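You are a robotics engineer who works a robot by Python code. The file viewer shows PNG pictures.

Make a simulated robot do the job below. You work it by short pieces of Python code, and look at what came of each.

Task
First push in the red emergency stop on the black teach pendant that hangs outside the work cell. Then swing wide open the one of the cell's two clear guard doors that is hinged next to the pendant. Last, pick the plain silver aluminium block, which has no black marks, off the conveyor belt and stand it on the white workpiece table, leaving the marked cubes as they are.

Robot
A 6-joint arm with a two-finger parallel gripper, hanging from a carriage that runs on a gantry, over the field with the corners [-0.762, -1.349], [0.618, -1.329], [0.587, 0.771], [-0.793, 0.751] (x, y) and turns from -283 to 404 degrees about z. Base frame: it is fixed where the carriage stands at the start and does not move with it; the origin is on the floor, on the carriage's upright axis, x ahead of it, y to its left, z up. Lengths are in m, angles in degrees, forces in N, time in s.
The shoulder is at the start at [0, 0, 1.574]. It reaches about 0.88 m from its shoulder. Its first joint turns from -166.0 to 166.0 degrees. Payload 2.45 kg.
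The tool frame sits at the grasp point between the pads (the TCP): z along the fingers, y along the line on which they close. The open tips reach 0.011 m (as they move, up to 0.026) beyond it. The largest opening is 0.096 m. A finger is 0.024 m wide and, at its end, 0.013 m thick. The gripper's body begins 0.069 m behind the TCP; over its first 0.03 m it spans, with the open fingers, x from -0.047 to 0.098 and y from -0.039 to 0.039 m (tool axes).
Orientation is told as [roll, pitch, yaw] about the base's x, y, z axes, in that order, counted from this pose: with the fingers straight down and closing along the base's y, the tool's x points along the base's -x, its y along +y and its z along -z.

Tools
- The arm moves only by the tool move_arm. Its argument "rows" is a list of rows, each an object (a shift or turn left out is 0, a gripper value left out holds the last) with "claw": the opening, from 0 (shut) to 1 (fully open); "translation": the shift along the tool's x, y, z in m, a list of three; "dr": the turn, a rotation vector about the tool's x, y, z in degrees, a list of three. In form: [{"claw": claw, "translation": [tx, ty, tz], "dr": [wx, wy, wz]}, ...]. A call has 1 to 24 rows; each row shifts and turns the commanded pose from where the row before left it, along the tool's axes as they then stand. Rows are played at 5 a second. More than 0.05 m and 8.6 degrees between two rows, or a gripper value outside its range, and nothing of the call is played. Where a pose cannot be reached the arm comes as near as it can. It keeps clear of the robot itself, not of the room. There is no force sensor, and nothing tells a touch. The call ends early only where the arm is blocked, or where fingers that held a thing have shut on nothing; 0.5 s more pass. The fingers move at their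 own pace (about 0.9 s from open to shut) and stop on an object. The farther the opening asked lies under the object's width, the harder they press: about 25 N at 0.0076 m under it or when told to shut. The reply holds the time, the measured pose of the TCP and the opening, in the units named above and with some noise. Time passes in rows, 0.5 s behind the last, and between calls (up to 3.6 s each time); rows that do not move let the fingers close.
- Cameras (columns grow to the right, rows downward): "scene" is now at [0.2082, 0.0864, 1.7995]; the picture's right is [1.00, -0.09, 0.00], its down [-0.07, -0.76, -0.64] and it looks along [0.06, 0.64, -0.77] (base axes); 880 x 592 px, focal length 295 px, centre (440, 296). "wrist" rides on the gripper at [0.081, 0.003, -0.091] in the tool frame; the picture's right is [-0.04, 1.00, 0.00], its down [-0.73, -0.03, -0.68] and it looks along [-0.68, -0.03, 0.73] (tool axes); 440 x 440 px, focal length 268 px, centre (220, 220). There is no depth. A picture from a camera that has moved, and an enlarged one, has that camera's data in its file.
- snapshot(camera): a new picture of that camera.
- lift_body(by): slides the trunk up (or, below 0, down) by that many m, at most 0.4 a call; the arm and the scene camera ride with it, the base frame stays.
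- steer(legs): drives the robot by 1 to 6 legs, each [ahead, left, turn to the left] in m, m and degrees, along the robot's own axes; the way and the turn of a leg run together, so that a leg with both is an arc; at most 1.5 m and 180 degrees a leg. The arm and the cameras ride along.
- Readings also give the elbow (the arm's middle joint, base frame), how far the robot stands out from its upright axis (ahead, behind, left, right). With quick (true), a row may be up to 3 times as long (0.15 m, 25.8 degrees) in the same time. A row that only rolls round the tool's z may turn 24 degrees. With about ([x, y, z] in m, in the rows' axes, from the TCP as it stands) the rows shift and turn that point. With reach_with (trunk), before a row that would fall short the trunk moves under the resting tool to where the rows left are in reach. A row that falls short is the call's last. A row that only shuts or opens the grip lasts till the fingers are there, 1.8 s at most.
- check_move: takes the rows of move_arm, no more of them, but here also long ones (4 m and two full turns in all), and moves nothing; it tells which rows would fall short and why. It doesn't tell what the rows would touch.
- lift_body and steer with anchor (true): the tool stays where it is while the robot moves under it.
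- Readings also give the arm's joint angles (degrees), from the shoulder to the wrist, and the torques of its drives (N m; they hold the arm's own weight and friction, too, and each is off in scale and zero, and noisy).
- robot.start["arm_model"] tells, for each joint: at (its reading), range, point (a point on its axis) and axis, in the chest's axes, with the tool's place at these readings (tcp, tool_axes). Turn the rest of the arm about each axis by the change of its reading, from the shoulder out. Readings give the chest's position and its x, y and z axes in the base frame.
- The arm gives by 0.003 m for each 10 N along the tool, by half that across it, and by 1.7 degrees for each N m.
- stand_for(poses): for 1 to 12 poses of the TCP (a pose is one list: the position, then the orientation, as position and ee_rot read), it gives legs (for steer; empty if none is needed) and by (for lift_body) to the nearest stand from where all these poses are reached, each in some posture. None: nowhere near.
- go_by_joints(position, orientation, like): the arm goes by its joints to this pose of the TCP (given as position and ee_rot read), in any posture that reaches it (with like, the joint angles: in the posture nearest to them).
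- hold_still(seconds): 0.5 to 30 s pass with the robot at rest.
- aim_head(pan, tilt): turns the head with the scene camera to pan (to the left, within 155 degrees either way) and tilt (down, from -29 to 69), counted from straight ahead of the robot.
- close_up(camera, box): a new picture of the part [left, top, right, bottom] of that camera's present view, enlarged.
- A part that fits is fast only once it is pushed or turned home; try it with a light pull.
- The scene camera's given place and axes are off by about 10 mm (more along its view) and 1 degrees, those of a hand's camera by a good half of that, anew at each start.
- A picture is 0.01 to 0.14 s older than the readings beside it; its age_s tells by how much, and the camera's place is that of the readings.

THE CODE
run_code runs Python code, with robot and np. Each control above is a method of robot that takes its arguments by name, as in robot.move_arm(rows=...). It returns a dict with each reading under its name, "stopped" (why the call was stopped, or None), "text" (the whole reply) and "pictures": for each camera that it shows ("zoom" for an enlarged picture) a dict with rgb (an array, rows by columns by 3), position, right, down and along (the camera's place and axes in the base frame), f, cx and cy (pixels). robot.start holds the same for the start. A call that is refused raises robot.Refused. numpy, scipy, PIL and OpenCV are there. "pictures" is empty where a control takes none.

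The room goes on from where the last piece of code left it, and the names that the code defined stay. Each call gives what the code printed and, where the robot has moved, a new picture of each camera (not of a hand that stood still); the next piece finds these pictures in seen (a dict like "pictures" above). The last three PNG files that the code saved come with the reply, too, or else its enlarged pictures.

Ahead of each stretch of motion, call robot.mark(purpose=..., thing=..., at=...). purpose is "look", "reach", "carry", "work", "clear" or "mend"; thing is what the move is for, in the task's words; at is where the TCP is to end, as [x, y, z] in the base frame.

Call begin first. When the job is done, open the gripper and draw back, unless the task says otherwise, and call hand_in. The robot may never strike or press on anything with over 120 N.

Request:
begin()

```text
The code runs in /workdir/runs/start0.
t: 0.0
position: [0.2825, 0.2645, 1.0002]
ee_rot: [-0.1, -0.1, 0.0]
gripper_width: 0.0962
joint angles: [-43.2, 7.3, 0.0, 88.5, 0.0, -95.8, 43.2]
joint torques: [-0.88, 12.18, -0.26, 8.45, -0.16, 0.14, 0.07]
elbow: [0.0604, 0.0573, 1.2264]
trunk travel left (down, up): [-0.528, 0.074]
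robot x, y, heading: [-0.0015, 0.0007, 0.1]
stands out: [0.335, 0.097, 0.335, 0.097]
chest position: [0.0004, 0.0003, 1.5743]
chest axes: [[1.0, 0.0, 0.0], [0.0, 1.0, 0.0], [0.0, 0.0, 1.0]]
head pan, tilt: [84.6, 49.9]
at 0 s; pictures: scene, wrist
```

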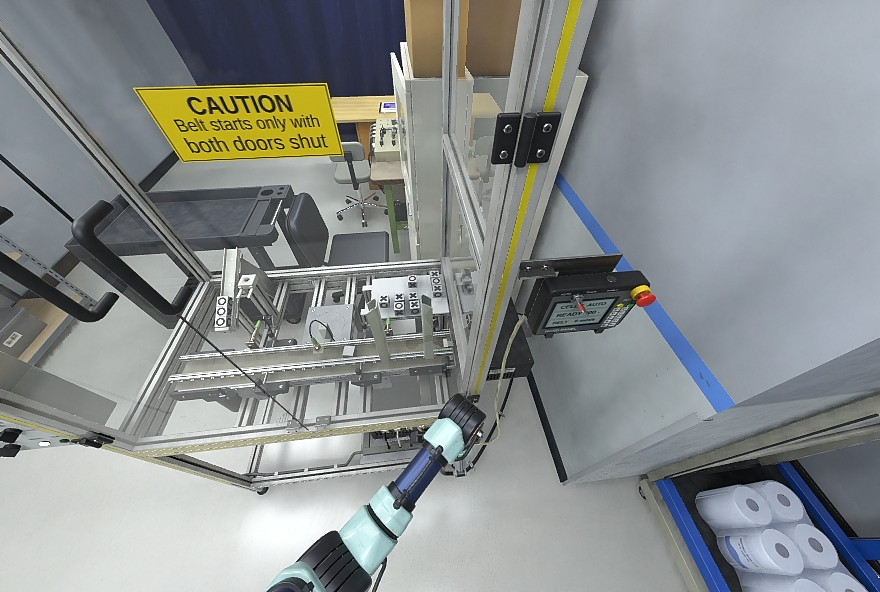

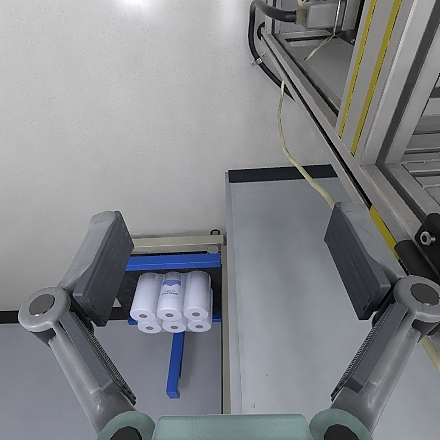

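```python
import json
s=robot.start
for k,v in s.items():
    if k!='pictures': print(k, v)
for c,p in s['pictures'].items():
    print(c,{k:v for k,v in p.items() if k!='rgb'})
r=robot.close_up(camera='scene',box=[500,230,680,350])
r=robot.close_up(camera='scene',box=[290,250,470,400])
r=robot.close_up(camera='scene',box=[0,170,300,470])
```

```text
stopped None
text t: 0.0
position: [0.2825, 0.2645, 1.0002]
ee_rot: [-0.1, -0.1, 0.0]
gripper_width: 0.0962
joint angles: [-43.2, 7.3, 0.0, 88.5, 0.0, -95.8, 43.2]
joint torques: [-0.88, 12.18, -0.26, 8.45, -0.16, 0.14, 0.07]
elbow: [0.0604, 0.0573, 1.2264]
trunk travel left (down, up): [-0.528, 0.074]
robot x, y, heading: [-0.0015, 0.0007, 0.1]
stands out: [0.335, 0.097, 0.335, 0.097]
chest position: [0.0004, 0.0003, 1.5743]
chest axes: [[1.0, 0.0, 0.0], [0.0, 1.0, 0.0], [0.0, 0.0, 1.0]]
head pan, tilt: [84.6, 49.9]
t 0.0
position [0.2825, 0.2645, 1.0002]
ee_rot [-0.1, -0.1, 0.0]
gripper_width 0.0962
joint angles [-43.2, 7.3, 0.0, 88.5, 0.0, -95.8, 43.2]
joint torques [-0.88, 12.18, -0.26, 8.45, -0.16, 0.14, 0.07]
elbow [0.0604, 0.0573, 1.2264]
trunk travel left (down, up) [-0.528, 0.074]
robot x, y, heading [-0.0015, 0.0007, 0.1]
stands out [0.335, 0.097, 0.335, 0.097]
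chest position [0.0004, 0.0003, 1.5743]
chest axes [[1.0, 0.0, 0.0], [0.0, 1.0, 0.0], [0.0, 0.0, 1.0]]
head pan, tilt [84.6, 49.9]
arm_model {'at': [-43.2, 7.3, 0.0, 88.47, 0.0, -95.77, 43.2], 'range': [[-164.0, 164.0], [-66.0, 124.0], [0.0, 0.0], [2.0, 147.0], [-164.0, 164.0], [-115.0, 55.0], [-172.0, 172.0]], 'point': [[0.0, 0.0, 0.1009], [0.0, 0.0, 0.0], [0.0098, 0.0092, -0.1053], [0.0591, 0.0555, -0.3465], [0.1324, 0.1243, -0.373], [0.2823, 0.2651, -0.3522], [0.2823, 0.2651, -0.4222]], 'axis': [[0.0, 0.0, -1.0], [0.6845, -0.729, 0.0], [0.0, 0.0, 0.0], [0.6845, -0.729, 0.0], [0.7253, 0.681, 0.1005], [0.6845, -0.729, 0.0], [0.0, -0.0001, -1.0]], 'slides': [False, False, False, False, False, False, False], 'tcp': [0.2823, 0.2651, -0.5738], 'tool_axes': [[-1.0, 0.0, 0.0], [0.0, 1.0, -0.0001], [0.0, -0.0001, -1.0]]}
scene {'position': array([0.2082, 0.0864, 1.7995]), 'right': array([ 0.9955, -0.0947,  0.    ]), 'down': array([-0.0725, -0.7617, -0.6438]), 'along': array([ 0.061 ,  0.6409, -0.7652]), 'f': 294.9, 'cx': 440.0, 'cy': 296.0, 'age_s': 0.032}
wrist {'position': array([0.2015, 0.2676, 1.0919]), 'right': array([ 4.030e-02,  9.992e-01, -5.000e-04]), 'down': array([ 0.7329, -0.0293,  0.6797]), 'along': array([ 0.6791, -0.0278, -0.7335]), 'f': 267.6, 'cx': 220.0, 'cy': 220.0, 'age_s': 0.046}
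at 0 s; pictures: 002_zoom.png, 003_zoom.png, 004_zoom.png
```

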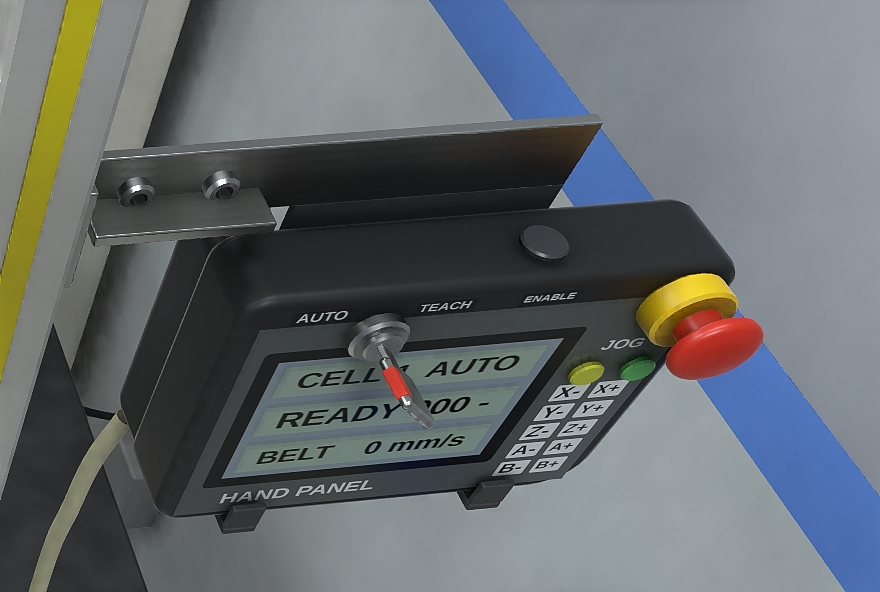

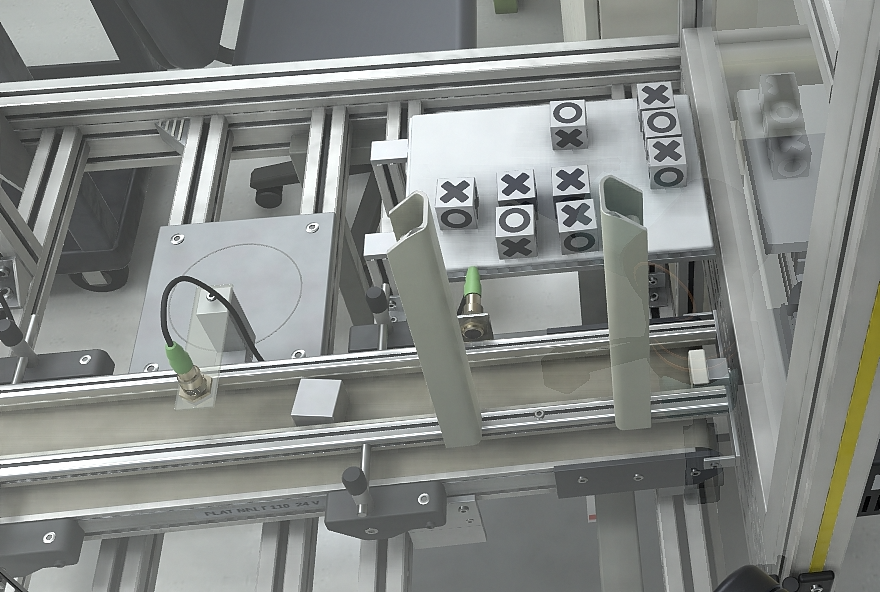

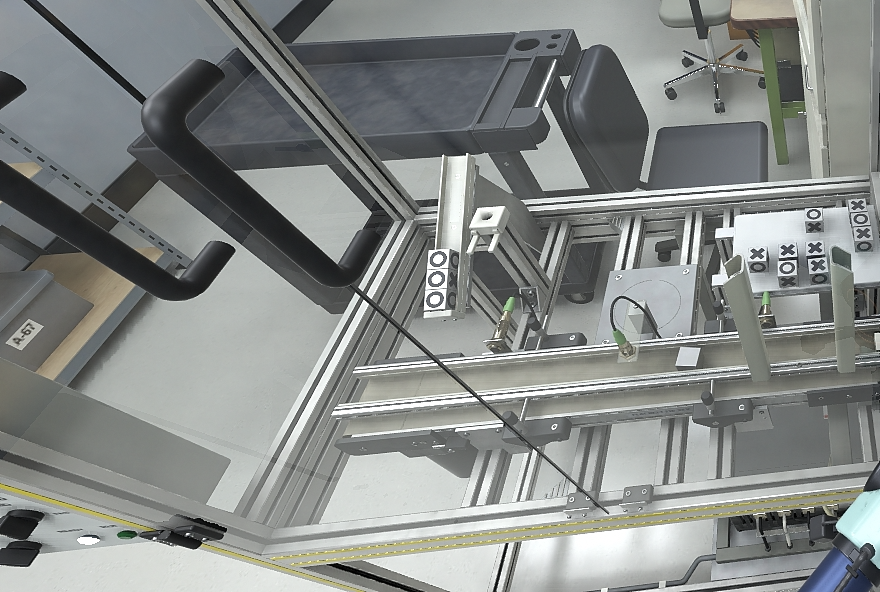

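```python
from PIL import Image, ImageDraw
import cv2
from scipy.spatial.transform import Rotation as Rot
def ray(p,u,v):
    d=p['along']+p['right']*(u-p['cx'])/p['f']+p['down']*(v-p['cy'])/p['f']
    return np.array(p['position']),d/np.linalg.norm(d)
def proj(p,X):
    d=np.array(X)-p['position']; z=d@p['along']
    return np.array([p['cx']+p['f']*(d@p['right'])/z,p['cy']+p['f']*(d@p['down'])/z])
def tri(obs):
    A=np.zeros((3,3));b=np.zeros(3)
    for p,u,v in obs:
        o,d=ray(p,u,v);M=np.eye(3)-np.outer(d,d);A+=M;b+=M@o
    X=np.linalg.solve(A,b)
    return X,[np.round(proj(p,X)-[u,v],1) for p,u,v in obs]
def onplane(p,u,v,n,c):
    o,d=ray(p,u,v);n=np.array(n,float);return o+d*(c-n@o)/(n@d)
def atz(p,u,v,z): return onplane(p,u,v,[0,0,1],z)
def zoom(box,cam='scene'):
    return robot.close_up(camera=cam,box=box)['pictures']['zoom']
def save(p,name,s=1):
    im=Image.fromarray(p['rgb'] if isinstance(p,dict) else p)
    if s!=1: im=im.resize((int(im.width*s),int(im.height*s)),Image.LANCZOS)
    im.save(name)
np.set_printoptions(precision=4,suppress=True)
S0=robot.start['pictures']['scene']; W0=robot.start['pictures']['wrist']
A_pend=zoom([500,230,680,350]);A_tab=zoom([290,250,470,400]);A_han=zoom([0,170,300,470])
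A_h1=zoom([440,80,620,200]);A_h2=zoom([400,350,560,490]);A_bot=zoom([220,370,400,490])
for p in (A_pend,A_tab,A_han,A_h1,A_h2,A_bot): print({k:v for k,v in p.items() if k in('f','cx','cy')},p['rgb'].shape)
save(A_h1,'a1.png');save(A_h2,'a2.png');save(A_bot,'a3.png')
```

```text
{'f': 1441.7, 'cx': -293.3, 'cy': 325.3} (592, 880, 3)
{'f': 1163.9, 'cx': 676.8, 'cy': 181.5} (592, 880, 3)
{'f': 581.9, 'cx': 868.3, 'cy': 248.6} (592, 880, 3)
{'f': 1441.7, 'cx': -0.0, 'cy': 1058.7} (592, 880, 3)
{'f': 1247.0, 'cx': 270.9, 'cy': -228.3} (592, 880, 3)
{'f': 1441.7, 'cx': 1075.6, 'cy': -359.1} (592, 880, 3)
at 0 s; pictures: a1.png, a2.png, a3.png
```

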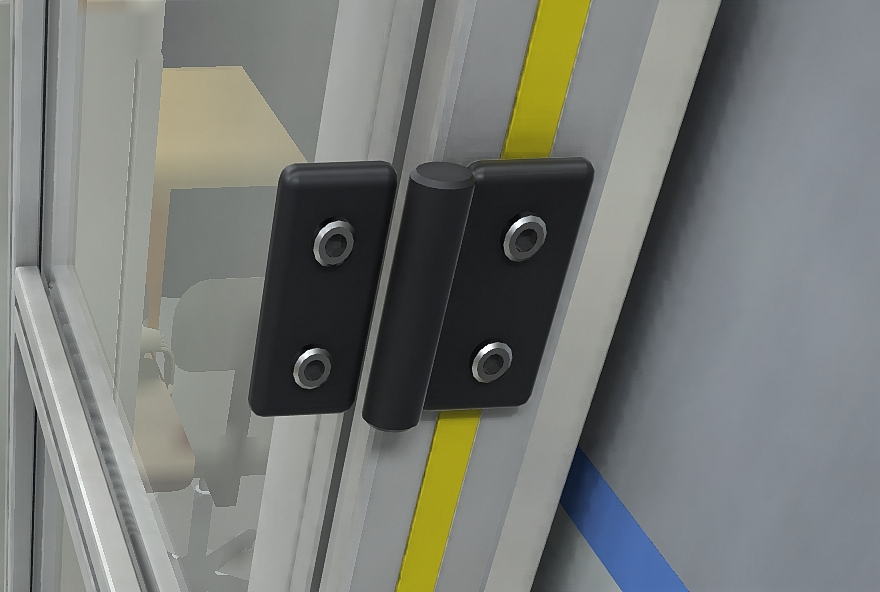

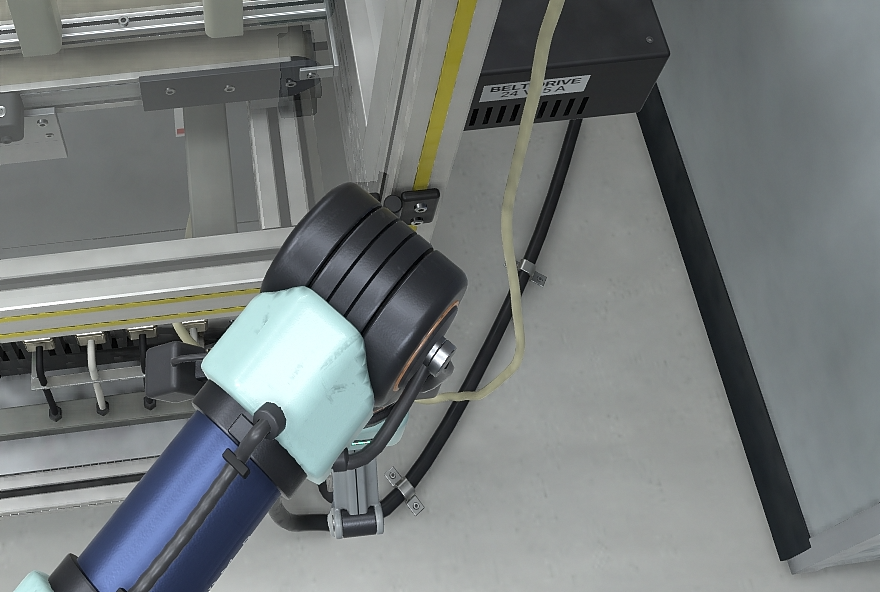

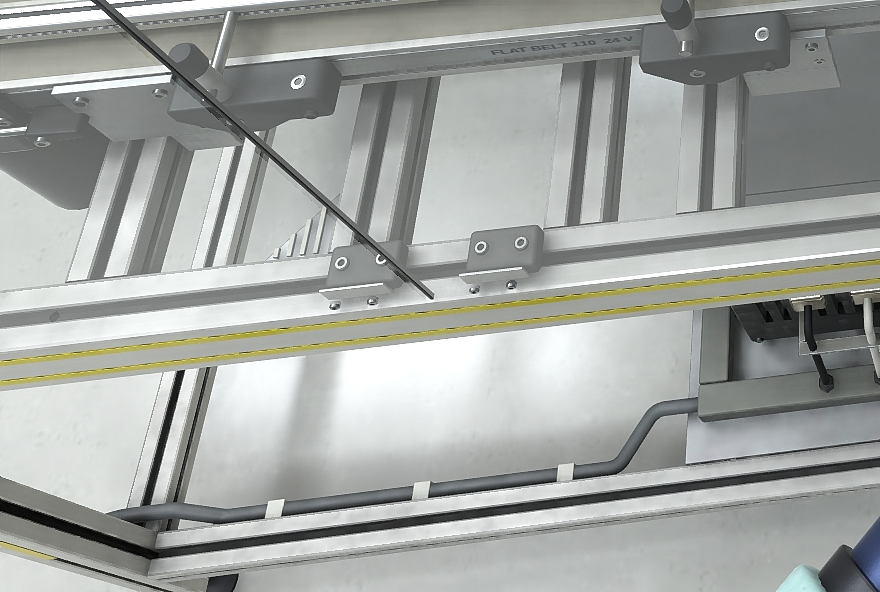

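```python
Wz=zoom([330,160,440,300],'wrist'); save(Wz,'a1.png')
A_h3=zoom([455,380,495,415]); save(A_h3,'a2.png')
Wz2=zoom([220,0,440,220],'wrist'); save(Wz2,'a3.png')
```

```text
at 0 s; pictures: a1.png, a2.png, a3.png
```

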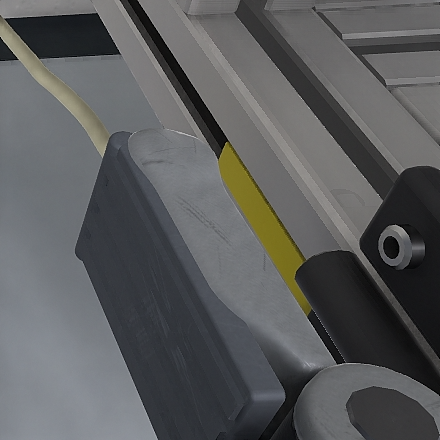

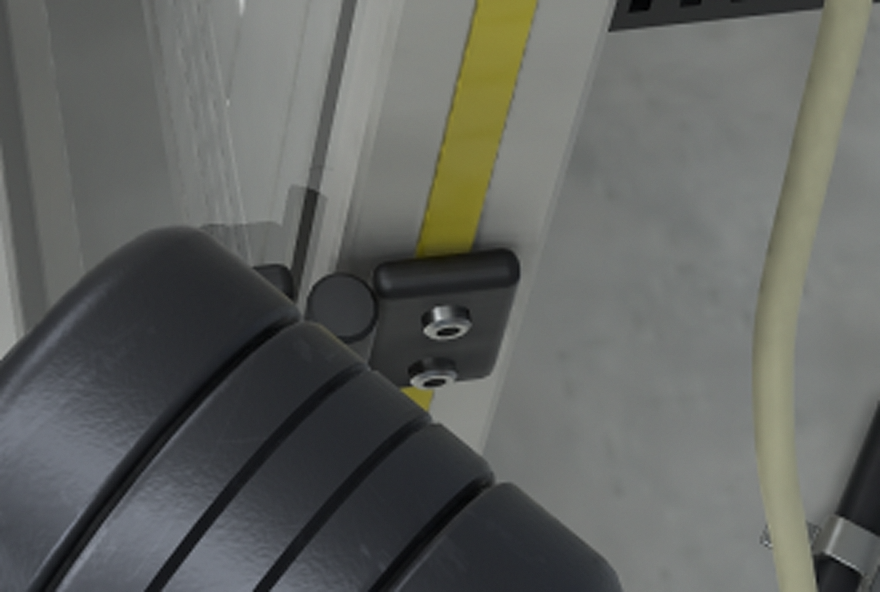

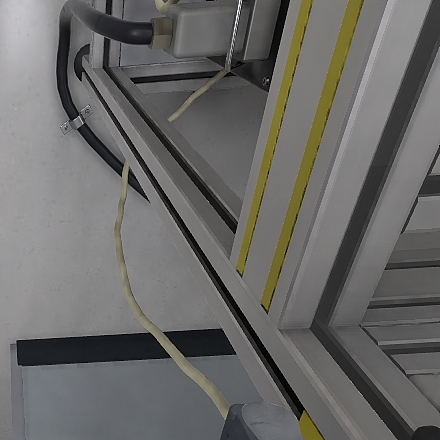

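```python
def plan_x(obs):
    A=np.zeros((2,2));b=np.zeros(2)
    for p,u,v in obs:
        o,d=ray(p,u,v);d=d[:2]/np.linalg.norm(d[:2]);M=np.eye(2)-np.outer(d,d);A+=M;b+=M@o[:2]
    X=np.linalg.solve(A,b)
    zs=[]
    for p,u,v in obs:
        o,d=ray(p,u,v);t=(X-o[:2])@d[:2]/(d[:2]@d[:2]);zs.append(o+t*d)
    return X,zs
print(plan_x([(A_h1,441,176),(Wz,327,262)]))
print(plan_x([(A_h3,341,305),(Wz,327,262)]))
# front direction
a=atz(A_bot,0,364,0.85);b=atz(A_bot,880,256,0.85);print(a,b,np.degrees(np.arctan2(*(b-a)[1::-1])))
a=atz(Wz2,352,10,0.85);b=atz(Wz2,267,305,0.85);print(a,b,np.degrees(np.arctan2(*(b-a)[1::-1])))
a=atz(S0,133,88,1.6);b=atz(S0,328,83,1.6);print(a,b,np.degrees(np.arctan2(*(b-a)[1::-1])))
print('partition foot',atz(A_h2,785,560,0),atz(W0,229,170,0),atz(A_h2,637,113,0),atz(W0,330,164,0))
for nm,p,u,v in [('handle top mount',A_han,208,72),('handle low mount',A_han,367,238),('door corner',A_bot,433,298),('bracket end',A_pend,600,120),('sign',S0,133,88)]:
    print(nm,onplane(p,u,v,[0,1,0],0.39))
print(ray(A_pend,716,350))
```

```text
(array([0.3133, 0.3628]), [array([0.3133, 0.3628, 1.7044]), array([0.3133, 0.3628, 0.9941])])
(array([0.306 , 0.3566]), [array([0.306 , 0.3566, 1.0741]), array([0.306 , 0.3566, 1.0005])])
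[-0.4184  0.3739  0.85  ] [0.1123 0.3866 0.85  ] 1.3660896477752125
[0.2236 0.391  0.85  ] [0.339  0.3953 0.85  ] 2.1606660683230454
[-0.3844  0.9051  1.6   ] [0.0323 0.9018 1.6   ] -0.44863442219751254
partition foot [0.8615 0.2711 0.    ] [0.8912 0.2819 0.    ] [0.8455 0.8598 0.    ] [0.8775 0.7526 0.    ]
handle top mount [-0.1162  0.39    1.6229]
handle low mount [-0.1197  0.39    1.4888]
door corner [-0.1675  0.39    0.8428]
bracket end [0.5107 0.39   1.5034]
sign [-0.0116  0.39    1.7255]
(array([0.2082, 0.0864, 1.7995]), array([ 0.6198,  0.46  , -0.6358]))
at 0 s; pictures: none, as the robot has not moved
```

```python
from scipy.optimize import least_squares
AM=robot.start['arm_model']
Q0=np.array(AM['at']);PT=np.array(AM['point']);AX=np.array(AM['axis']);RG=np.array(AM['range'])
TCP0=np.array(AM['tcp']);R0=np.array(AM['tool_axes']).T
RB=np.diag([-1.,1,-1])
def rotm(a,deg):
    a=np.array(a,float);n=np.linalg.norm(a)
    if n<1e-9: return np.eye(3)
    a=a/n;t=np.radians(deg);K=np.array([[0,-a[2],a[1]],[a[2],0,-a[0]],[-a[1],a[0],0]])
    return np.eye(3)+np.sin(t)*K+(1-np.cos(t))*K@K
def Rz(d): return rotm([0,0,1],d)
def fk(q):
    R=np.eye(3);t=np.zeros(3);pts=[];axs=[]
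    for i in range(7):
        pts.append(R@PT[i]+t);axs.append(R@AX[i])
        Ri=rotm(AX[i],q[i]-Q0[i]);t=t+R@(PT[i]-Ri@PT[i]);R=R@Ri
    return R@TCP0+t,R@R0,np.array(pts),np.array(axs)
IDX=[0,1,3,4,5,6]
def ik(p,R,q,it=60):
    q=np.array(q,float)
    for k in range(it):
        pc,Rc,pts,axs=fk(q)
        e=np.r_[p-pc,0.3*Rot.from_matrix(R@Rc.T).as_rotvec()]
        if np.linalg.norm(e)<1e-5: break
        J=np.array([np.r_[np.cross(axs[i],pc-pts[i]),0.3*axs[i]] for i in IDX]).T
        dq=np.linalg.solve(J.T@J+1e-6*np.eye(6),J.T@e)
        m=np.abs(dq).max()
        if m>0.3: dq*=0.3/m
        q[IDX]+=np.degrees(dq)
    return q,np.linalg.norm(e)
def margin(q): return min(min(q[i]-RG[i,0],RG[i,1]-q[i]) for i in IDX)
def ikw(p,R,stand,q):
    x,y,z,h=stand;H=Rz(h)
    return ik(H.T@(np.array(p)-[x,y,z]),H.T@R,q)
def rpy2R(e): return Rot.from_euler('xyz',e,degrees=True).as_matrix()@RB
def R2rpy(R): return Rot.from_matrix(R@RB.T).as_euler('xyz',degrees=True)
def toolR(az,pitch=0,up=1):
    # fingers point to azimuth az, pitched down by pitch; camera side (tool x) up (1) or down (-1)
    a,b=np.radians(az),np.radians(pitch)
    z=np.array([np.cos(a)*np.cos(b),np.sin(a)*np.cos(b),-np.sin(b)])
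    x=up*np.array([np.cos(a)*np.sin(b),np.sin(a)*np.sin(b),np.cos(b)])
    return np.array([x,np.cross(z,x),z]).T
def allik(p,R,stand,n=40):
    out=[];rng=np.random.default_rng(0)
    for k in range(n):
        q=rng.uniform(RG[:,0],RG[:,1]);q,e=ikw(p,R,stand,q)
        q=(q+180)%360-180
        if e<1e-4 and margin(q)>0 and not any(np.abs(q-o).max()<1 for o in out): out.append(q)
    return out
print(fk(Q0)[:2])
for up in (1,-1):
  for st in [(0.2,-0.35,1.574,0),(0.2,-0.35,1.4,0)]:
    print(up,st)
    print(' estop',[np.round(q) for q in allik([0.52,0.3,1.47],toolR(90,0,up),st)])
    for th in (0,30,60,90,105):
        p=np.array([0.31,0.36,1.56])+Rz(th)@[-0.42,-0.04,0]
        print(' door',th,[np.round(q) for q in allik(p,toolR(90+th-15,0,up),st)])
```

```text
(array([ 0.2823,  0.2651, -0.5738]), array([[-1.    ,  0.    ,  0.    ],
       [ 0.    ,  1.    , -0.0001],
       [ 0.    , -0.0001, -1.    ]]))
1 (0.2, -0.35, 1.574, 0)
 estop [array([ -53.,   41.,    0.,   82., -127.,   48.,  -42.]), array([-53.,  41.,   0.,  82.,  54., -48., 138.])]
 door 0 [array([-129.,   57.,    0.,   68.,  -67.,  -61., -132.])]
 door 30 []
 door 60 []
 door 90 [array([ -33.,   38.,    0.,  112.,  128., -110.,  156.])]
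 door 105 []
1 (0.2, -0.35, 1.4, 0)
 estop [array([-53.,  59.,   0.,  84.,  43., -61., 156.])]
 door 0 [array([-129.,   78.,    0.,   60.,  -62.,  -67., -144.])]
 door 30 []
 door 60 []
 door 90 [array([-33.,  63.,   0., 105., 132., -98., 171.])]
 door 105 []
-1 (0.2, -0.35, 1.574, 0)
 estop [array([ -53.,   41.,    0.,   82., -127.,   48.,  138.]), array([-53.,  41.,   0.,  82.,  54., -48., -42.])]
 door 0 [array([-129.,   57.,    0.,   68.,  -67.,  -61.,   48.])]
 door 30 [array([-125.,   27.,    0.,  138.,  -21.,  -76.,    5.])]
 door 60 []
 door 90 [array([ -33.,   38.,    0.,  112.,  128., -110.,  -24.])]
 door 105 []
-1 (0.2, -0.35, 1.4, 0)
 estop [array([-53.,  59.,   0.,  84.,  43., -61., -24.])]
 door 0 [array([-129.,   78.,    0.,   60.,  -62.,  -67.,   36.])]
 door 30 [array([-125.,   60.,    0.,  130.,  -20., -100.,   -4.])]
 door 60 []
 door 90 [array([-33.,  63.,   0., 105., 132., -98.,  -9.])]
 door 105 []
at 0 s; pictures: none, as the robot has not moved
```

```python
import itertools,time
def doorpath(st,dl,H=np.array([0.31,0.36,1.56]),hb=np.array([-0.42,-0.04,0]),thmax=100,pitch=0,up=-1,step=10,dl2=None):
    p=H+hb;R=toolR(90+dl,pitch,up)
    w=p-0.22*R[:,2]
    q=np.array([-(np.degrees(np.arctan2(w[1]-st[1],w[0]-st[0]))-st[3]),60,0,60,-40,-60,30 if up<0 else -150.])
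    qs=[];mm=999
    for th in np.arange(0,thmax+1,step):
        d=dl if dl2 is None else dl+(dl2-dl)*th/thmax
        q,e=ikw(H+Rz(th)@hb,toolR(90+th+d,pitch,up),st,q)
        if e>1e-3: return -99,qs
        qs.append(q.copy());mm=min(mm,margin(q))
        if mm<-5: return mm,qs
    return mm,qs
t0=time.time();res=[]
for dl in (0,-15,-25):
    res=[]
    for x,y,z in itertools.product([0.15,0.2,0.25,0.3,0.35,0.4],[-0.3,-0.35,-0.4,-0.45],[1.25,1.35,1.45,1.574]):
        m,qs=doorpath((x,y,z,0),dl);res.append((round(m,1),x,y,z))
    res.sort(reverse=True);print(dl,res[:6],time.time()-t0)
```

```text
0 [(np.float64(2.6), 0.25, -0.35, 1.35), (np.float64(1.3), 0.3, -0.4, 1.45), (np.float64(0.9), 0.25, -0.35, 1.25), (np.float64(0.8), 0.3, -0.35, 1.35), (np.float64(-1.8), 0.25, -0.4, 1.35), (np.float64(-2.8), 0.25, -0.35, 1.45)] 1.576993703842163
-15 [(np.float64(0.5), 0.2, -0.4, 1.35), (np.float64(-2.2), 0.2, -0.4, 1.45), (np.float64(-5.7), 0.2, -0.4, 1.574), (np.float64(-6.2), 0.2, -0.35, 1.574), (np.float64(-6.8), 0.25, -0.3, 1.35), (np.float64(-7.1), 0.25, -0.4, 1.574)] 3.1330461502075195
-25 [(np.float64(-4.2), 0.15, -0.4, 1.45), (np.float64(-5.1), 0.2, -0.35, 1.574), (np.float64(-5.8), 0.25, -0.3, 1.574), (np.float64(-7.2), 0.2, -0.3, 1.45), (np.float64(-8.3), 0.2, -0.3, 1.35), (np.float64(-8.4), 0.2, -0.3, 1.25)] 4.8005146980285645
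at 0 s; pictures: none, as the robot has not moved
```

```python
robot.mark(purpose='look',thing='free space in front of the work cell',at=[0.2825,0.2645,1.0])
r=robot.aim_head(pan=-70,tilt=40);print(r['text'])
```

```text
t: 2.8
position: [0.2825, 0.2644, 1.0002]
ee_rot: [-0.1, -0.1, 0.0]
gripper_width: 0.0962
joint angles: [-43.2, 7.3, 0.0, 88.5, 0.0, -95.8, 43.2]
joint torques: [-0.83, 12.2, -0.09, 8.35, -0.17, 0.12, 0.06]
elbow: [0.0604, 0.0573, 1.2264]
trunk travel left (down, up): [-0.528, 0.074]
robot x, y, heading: [-0.0015, 0.0007, 0.1]
stands out: [0.335, 0.097, 0.335, 0.125]
chest position: [0.0004, 0.0003, 1.5743]
chest axes: [[1.0, 0.0, 0.0], [0.0, 1.0, 0.0], [0.0, 0.0, 1.0]]
head pan, tilt: [-69.9, 39.9]
at 3 s; pictures: scene, wrist
```

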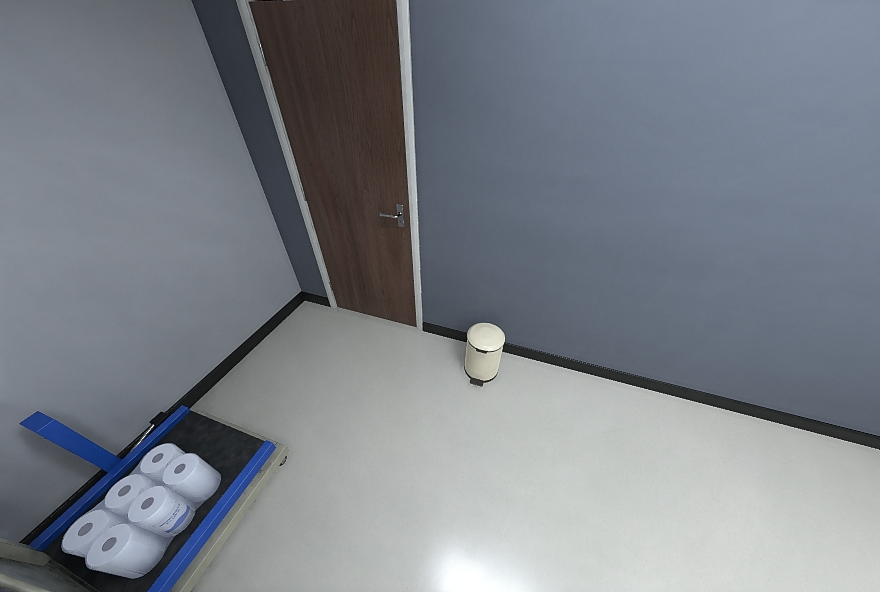

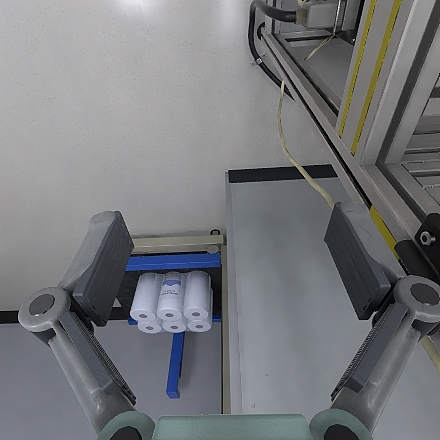

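```python
print({k:v for k,v in seen['scene'].items() if k!='rgb'})
SB=seen['scene']
robot.mark(purpose='look',thing='teach pendant, guard door and block',at=[0.2825,0.2645,1.0])
r=robot.aim_head(pan=92,tilt=36)
def mosaic(k=4,cam='scene'):
    base=robot.snapshot(camera=cam)['pictures'][cam]
    H,W=base['rgb'].shape[:2]
    big=np.zeros((H*k,W*k,3),np.uint8)
    for i in range(k):
        for j in range(k):
            z=zoom([j*W//k,i*H//k,(j+1)*W//k,(i+1)*H//k],cam)
            big[i*H:(i+1)*H,j*W:(j+1)*W]=z['rgb']
    out=dict(base);out['rgb']=big;out['f']=base['f']*k;out['cx']=base['cx']*k;out['cy']=base['cy']*k
    return out
M1=mosaic();save(M1,'m1.png')
print({k:v for k,v in M1.items() if k!='rgb'})
for pitch in (-20,-35):
  for dl in (0,-10):
    res=[]
    for x,y,z in itertools.product([0.15,0.2,0.25,0.3,0.35],[-0.3,-0.35,-0.4,-0.45],[1.25,1.35,1.45,1.574]):
        m,qs=doorpath((x,y,z,0),dl,pitch=pitch);res.append((round(float(m),1),x,y,z))
    res.sort(reverse=True);print(pitch,dl,res[:6])
```

```text
{'position': array([ 0.2332, -0.0908,  1.8156]), 'right': array([-0.9393, -0.3431,  0.    ]), 'down': array([-0.2202,  0.6028, -0.7669]), 'along': array([ 0.2631, -0.7204, -0.6418]), 'f': 294.9, 'cx': 440.0, 'cy': 296.0, 'age_s': 0.033}
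{'position': array([0.1965, 0.0997, 1.8223]), 'right': array([0.9994, 0.0349, 0.    ]), 'down': array([ 0.0205, -0.5871, -0.8093]), 'along': array([-0.0282,  0.8088, -0.5874]), 'f': 1179.6, 'cx': 1760.0, 'cy': 1184.0, 'age_s': 0.047}
-20 0 [(13.1, 0.25, -0.35, 1.25), (12.1, 0.3, -0.35, 1.25), (10.9, 0.2, -0.35, 1.25), (10.7, 0.2, -0.4, 1.25), (9.5, 0.25, -0.4, 1.35), (9.3, 0.2, -0.4, 1.35)]
-20 -10 [(10.5, 0.15, -0.35, 1.25), (9.5, 0.2, -0.35, 1.25), (8.8, 0.25, -0.35, 1.25), (7.1, 0.15, -0.4, 1.25), (5.9, 0.15, -0.4, 1.35), (4.9, 0.2, -0.4, 1.35)]
-35 0 [(11.2, 0.2, -0.4, 1.25), (10.2, 0.15, -0.45, 1.35), (9.3, 0.25, -0.4, 1.574), (9.0, 0.2, -0.4, 1.35), (8.8, 0.15, -0.4, 1.35), (8.6, 0.15, -0.4, 1.25)]
-35 -10 [(13.8, 0.15, -0.4, 1.25), (11.4, 0.15, -0.45, 1.45), (8.4, 0.2, -0.4, 1.574), (5.8, 0.15, -0.35, 1.25), (5.2, 0.2, -0.35, 1.25), (5.2, 0.15, -0.4, 1.35)]
at 6 s; pictures: scene, wrist, 031_zoom.png, 032_zoom.png, 033_zoom.png
```

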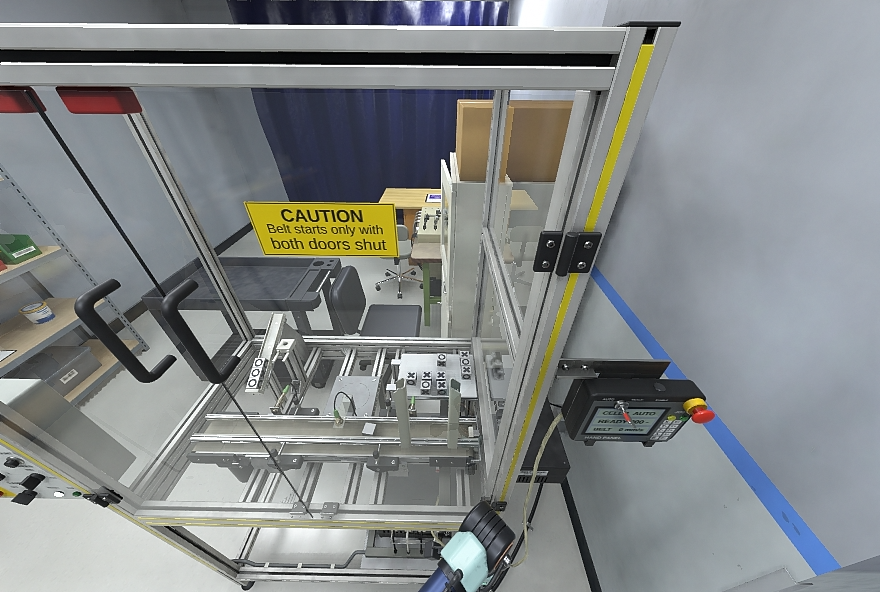

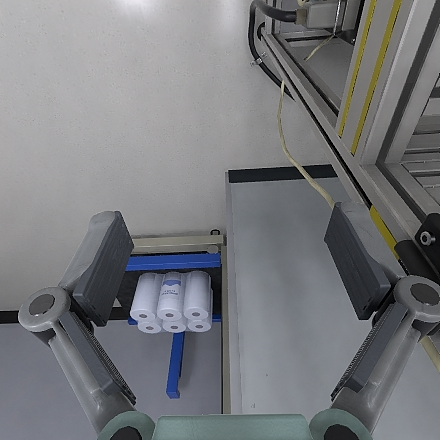

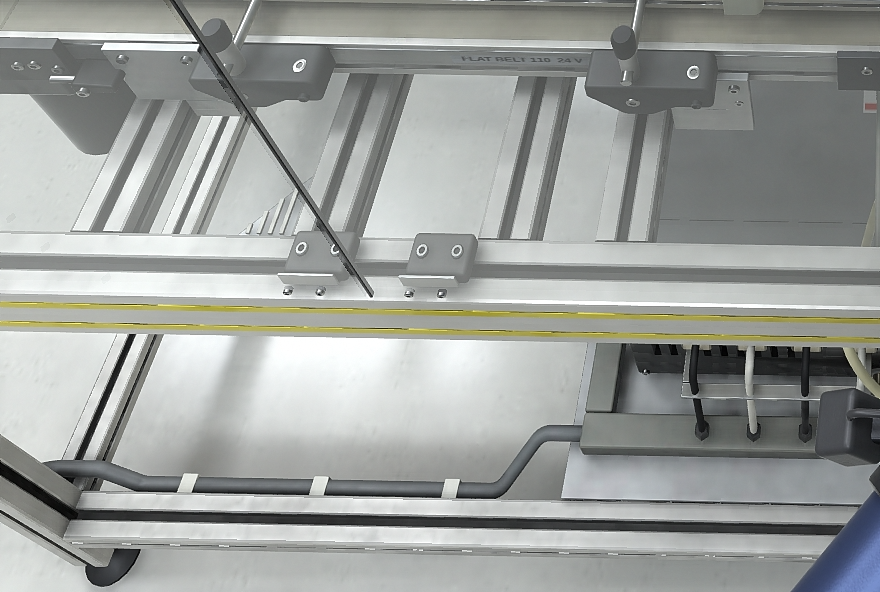

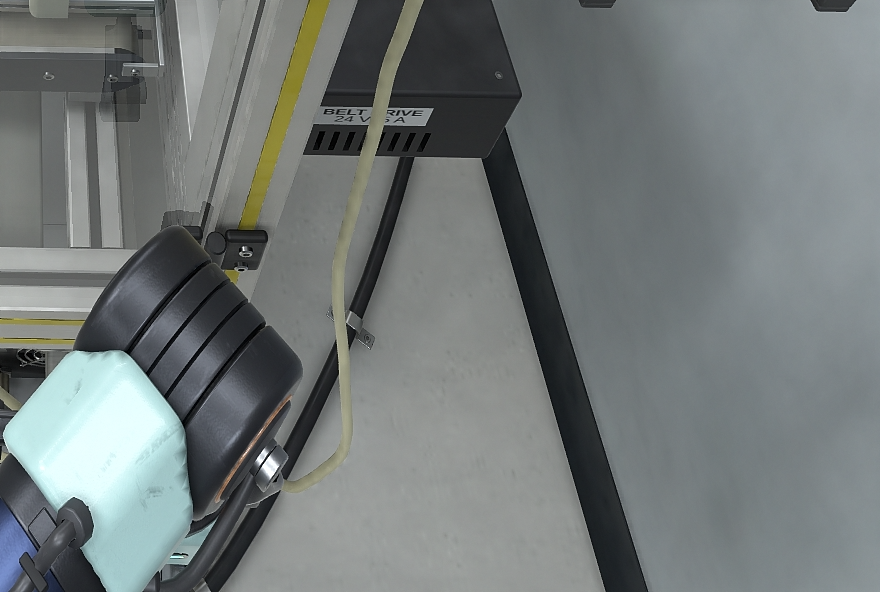

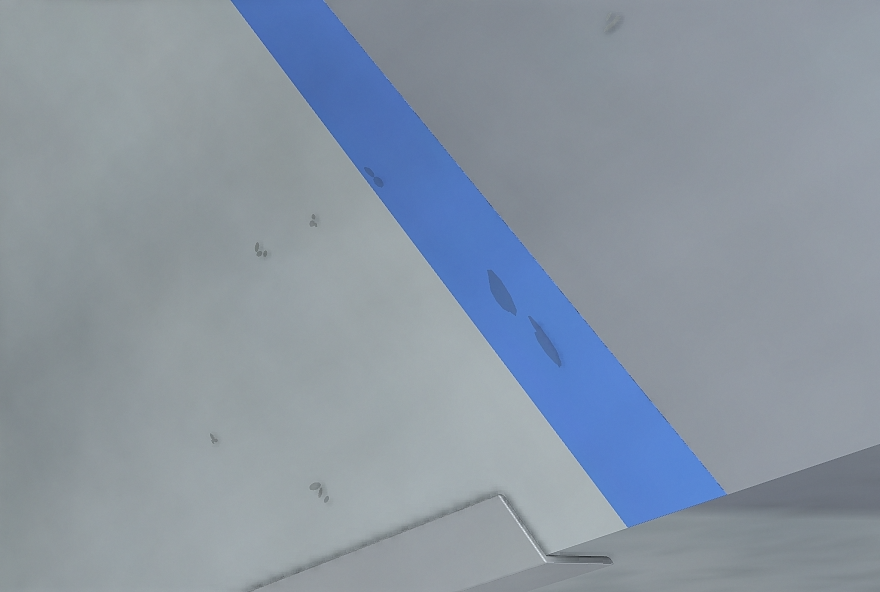

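```python
robot.mark(purpose='reach',thing='red emergency stop on the teach pendant',at=[0.53,-0.095,1.0])
r=robot.steer(legs=[[0.25,-0.36,0]]);print(r['text'])
M2=mosaic();save(M2,'m2.png')
print({k:v for k,v in M2.items() if k!='rgb'})
def crop(M,box,name,s=1,grid=0):
    l,t,rr,b=[int(v) for v in box]
    im=Image.fromarray(M['rgb'][t:b,l:rr]).resize((int((rr-l)*s),int((b-t)*s)),Image.BICUBIC)
    if grid:
        d=ImageDraw.Draw(im)
        for x in range((l//grid+1)*grid,rr,grid): d.line([((x-l)*s,0),((x-l)*s,8)],fill='red');d.text(((x-l)*s+2,8),str(x),fill='red')
        for y in range((t//grid+1)*grid,b,grid): d.line([(0,(y-t)*s),(8,(y-t)*s)],fill='red');d.text((10,(y-t)*s-4),str(y),fill='red')
    im.save(name)
    out=dict(M);out['rgb']=np.array(im);out['f']=M['f']*s;out['cx']=(M['cx']-l)*s;out['cy']=(M['cy']-t)*s
    return out
```

```text
t: 8.4
position: [0.5401, -0.0922, 0.9994]
ee_rot: [-0.1, -0.1, -0.1]
gripper_width: 0.0962
joint angles: [-43.2, 7.3, 0.0, 88.5, 0.0, -95.8, 43.2]
joint torques: [-1.31, 12.39, -0.21, 8.17, -0.24, 0.13, 0.11]
elbow: [0.3151, -0.3034, 1.225]
trunk travel left (down, up): [-0.528, 0.074]
robot x, y, heading: [0.2601, -0.3565, -0.2]
stands out: [0.335, 0.097, 0.335, 0.097]
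chest position: [0.258, -0.3566, 1.5733]
chest axes: [[1.0, -0.0014, 0.0], [0.0014, 1.0, 0.0], [0.0, 0.0, 1.0]]
head pan, tilt: [92.0, 36.0]
{'position': array([ 0.4537, -0.2575,  1.8223]), 'right': array([0.9994, 0.0335, 0.    ]), 'down': array([ 0.0197, -0.5871, -0.8093]), 'along': array([-0.0272,  0.8088, -0.5874]), 'f': 1179.6, 'cx': 1760.0, 'cy': 1184.0, 'age_s': 0.045}
at 8 s; pictures: scene, wrist, 050_zoom.png, 051_zoom.png, 052_zoom.png
```

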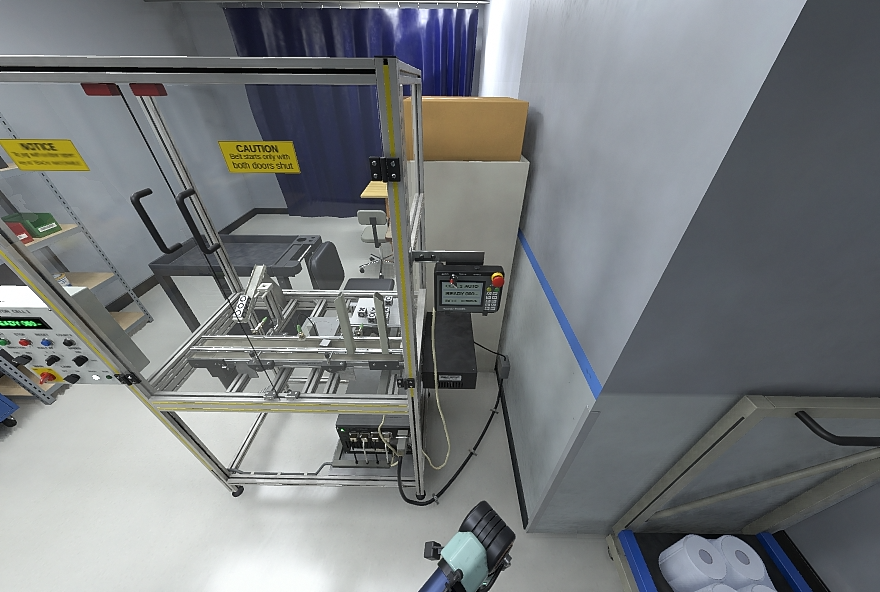

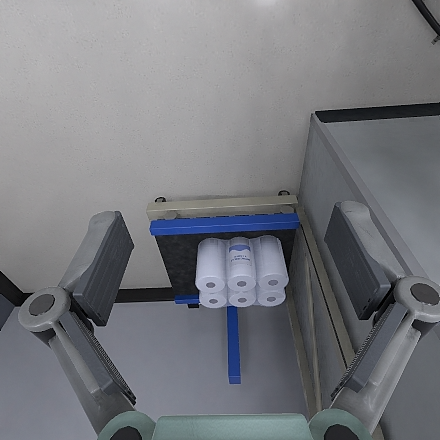

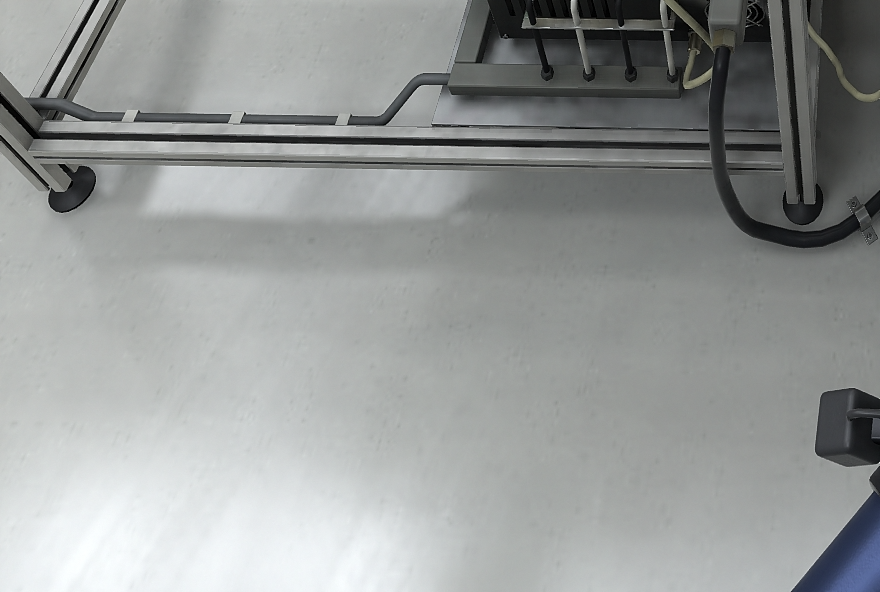

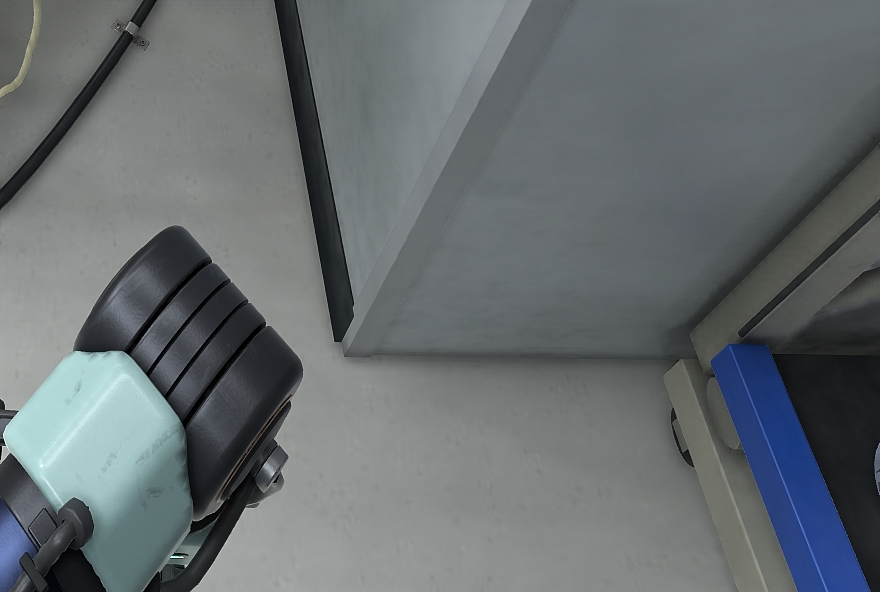

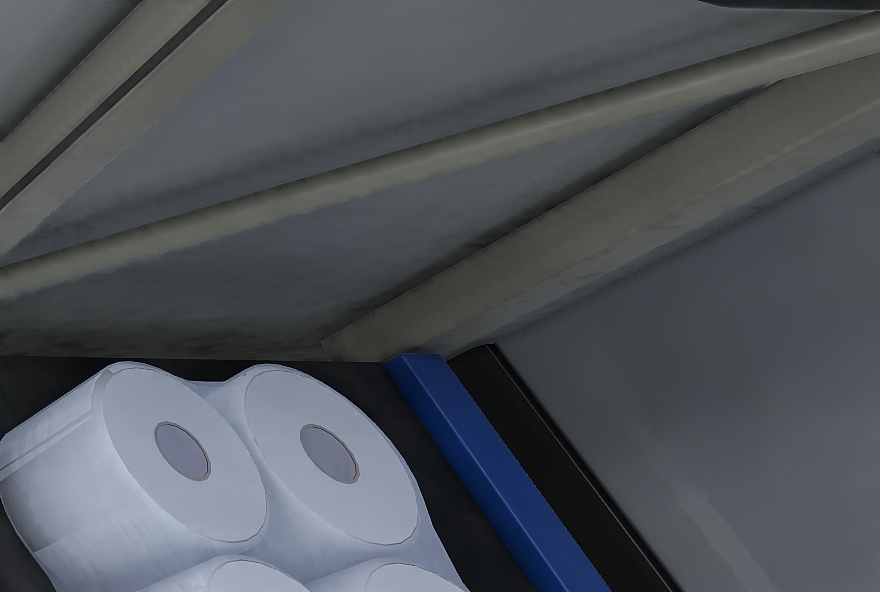

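```python
W2=seen['wrist']
C1p=crop(M1,[2180,1400,2940,1800],'a1.png',1.5)
C2p=crop(M2,[1620,980,2060,1280],'a2.png',2.5)
c=crop(M1,[2110,900,2430,1120],'t.png',2.5);C1h=c
c2=crop(M2,[1460,610,1620,745],'t.png',4);C2h=c2
def side(cs,name):
    H=max(c['rgb'].shape[0] for c in cs);W=sum(c['rgb'].shape[1] for c in cs)
    big=np.zeros((H,W,3),np.uint8);x=0;out=[]
    for c in cs:
        h,w=c['rgb'].shape[:2];big[:h,x:x+w]=c['rgb'];d=dict(c);d['cx']=c['cx']+x;out.append(d);x+=w
    Image.fromarray(big).save(name);return out
import os
os.remove('t.png')
C1h,C2h=side([C1h,C2h],'a3.png')
```

```text
at 8 s; pictures: a1.png, a2.png, a3.png
```

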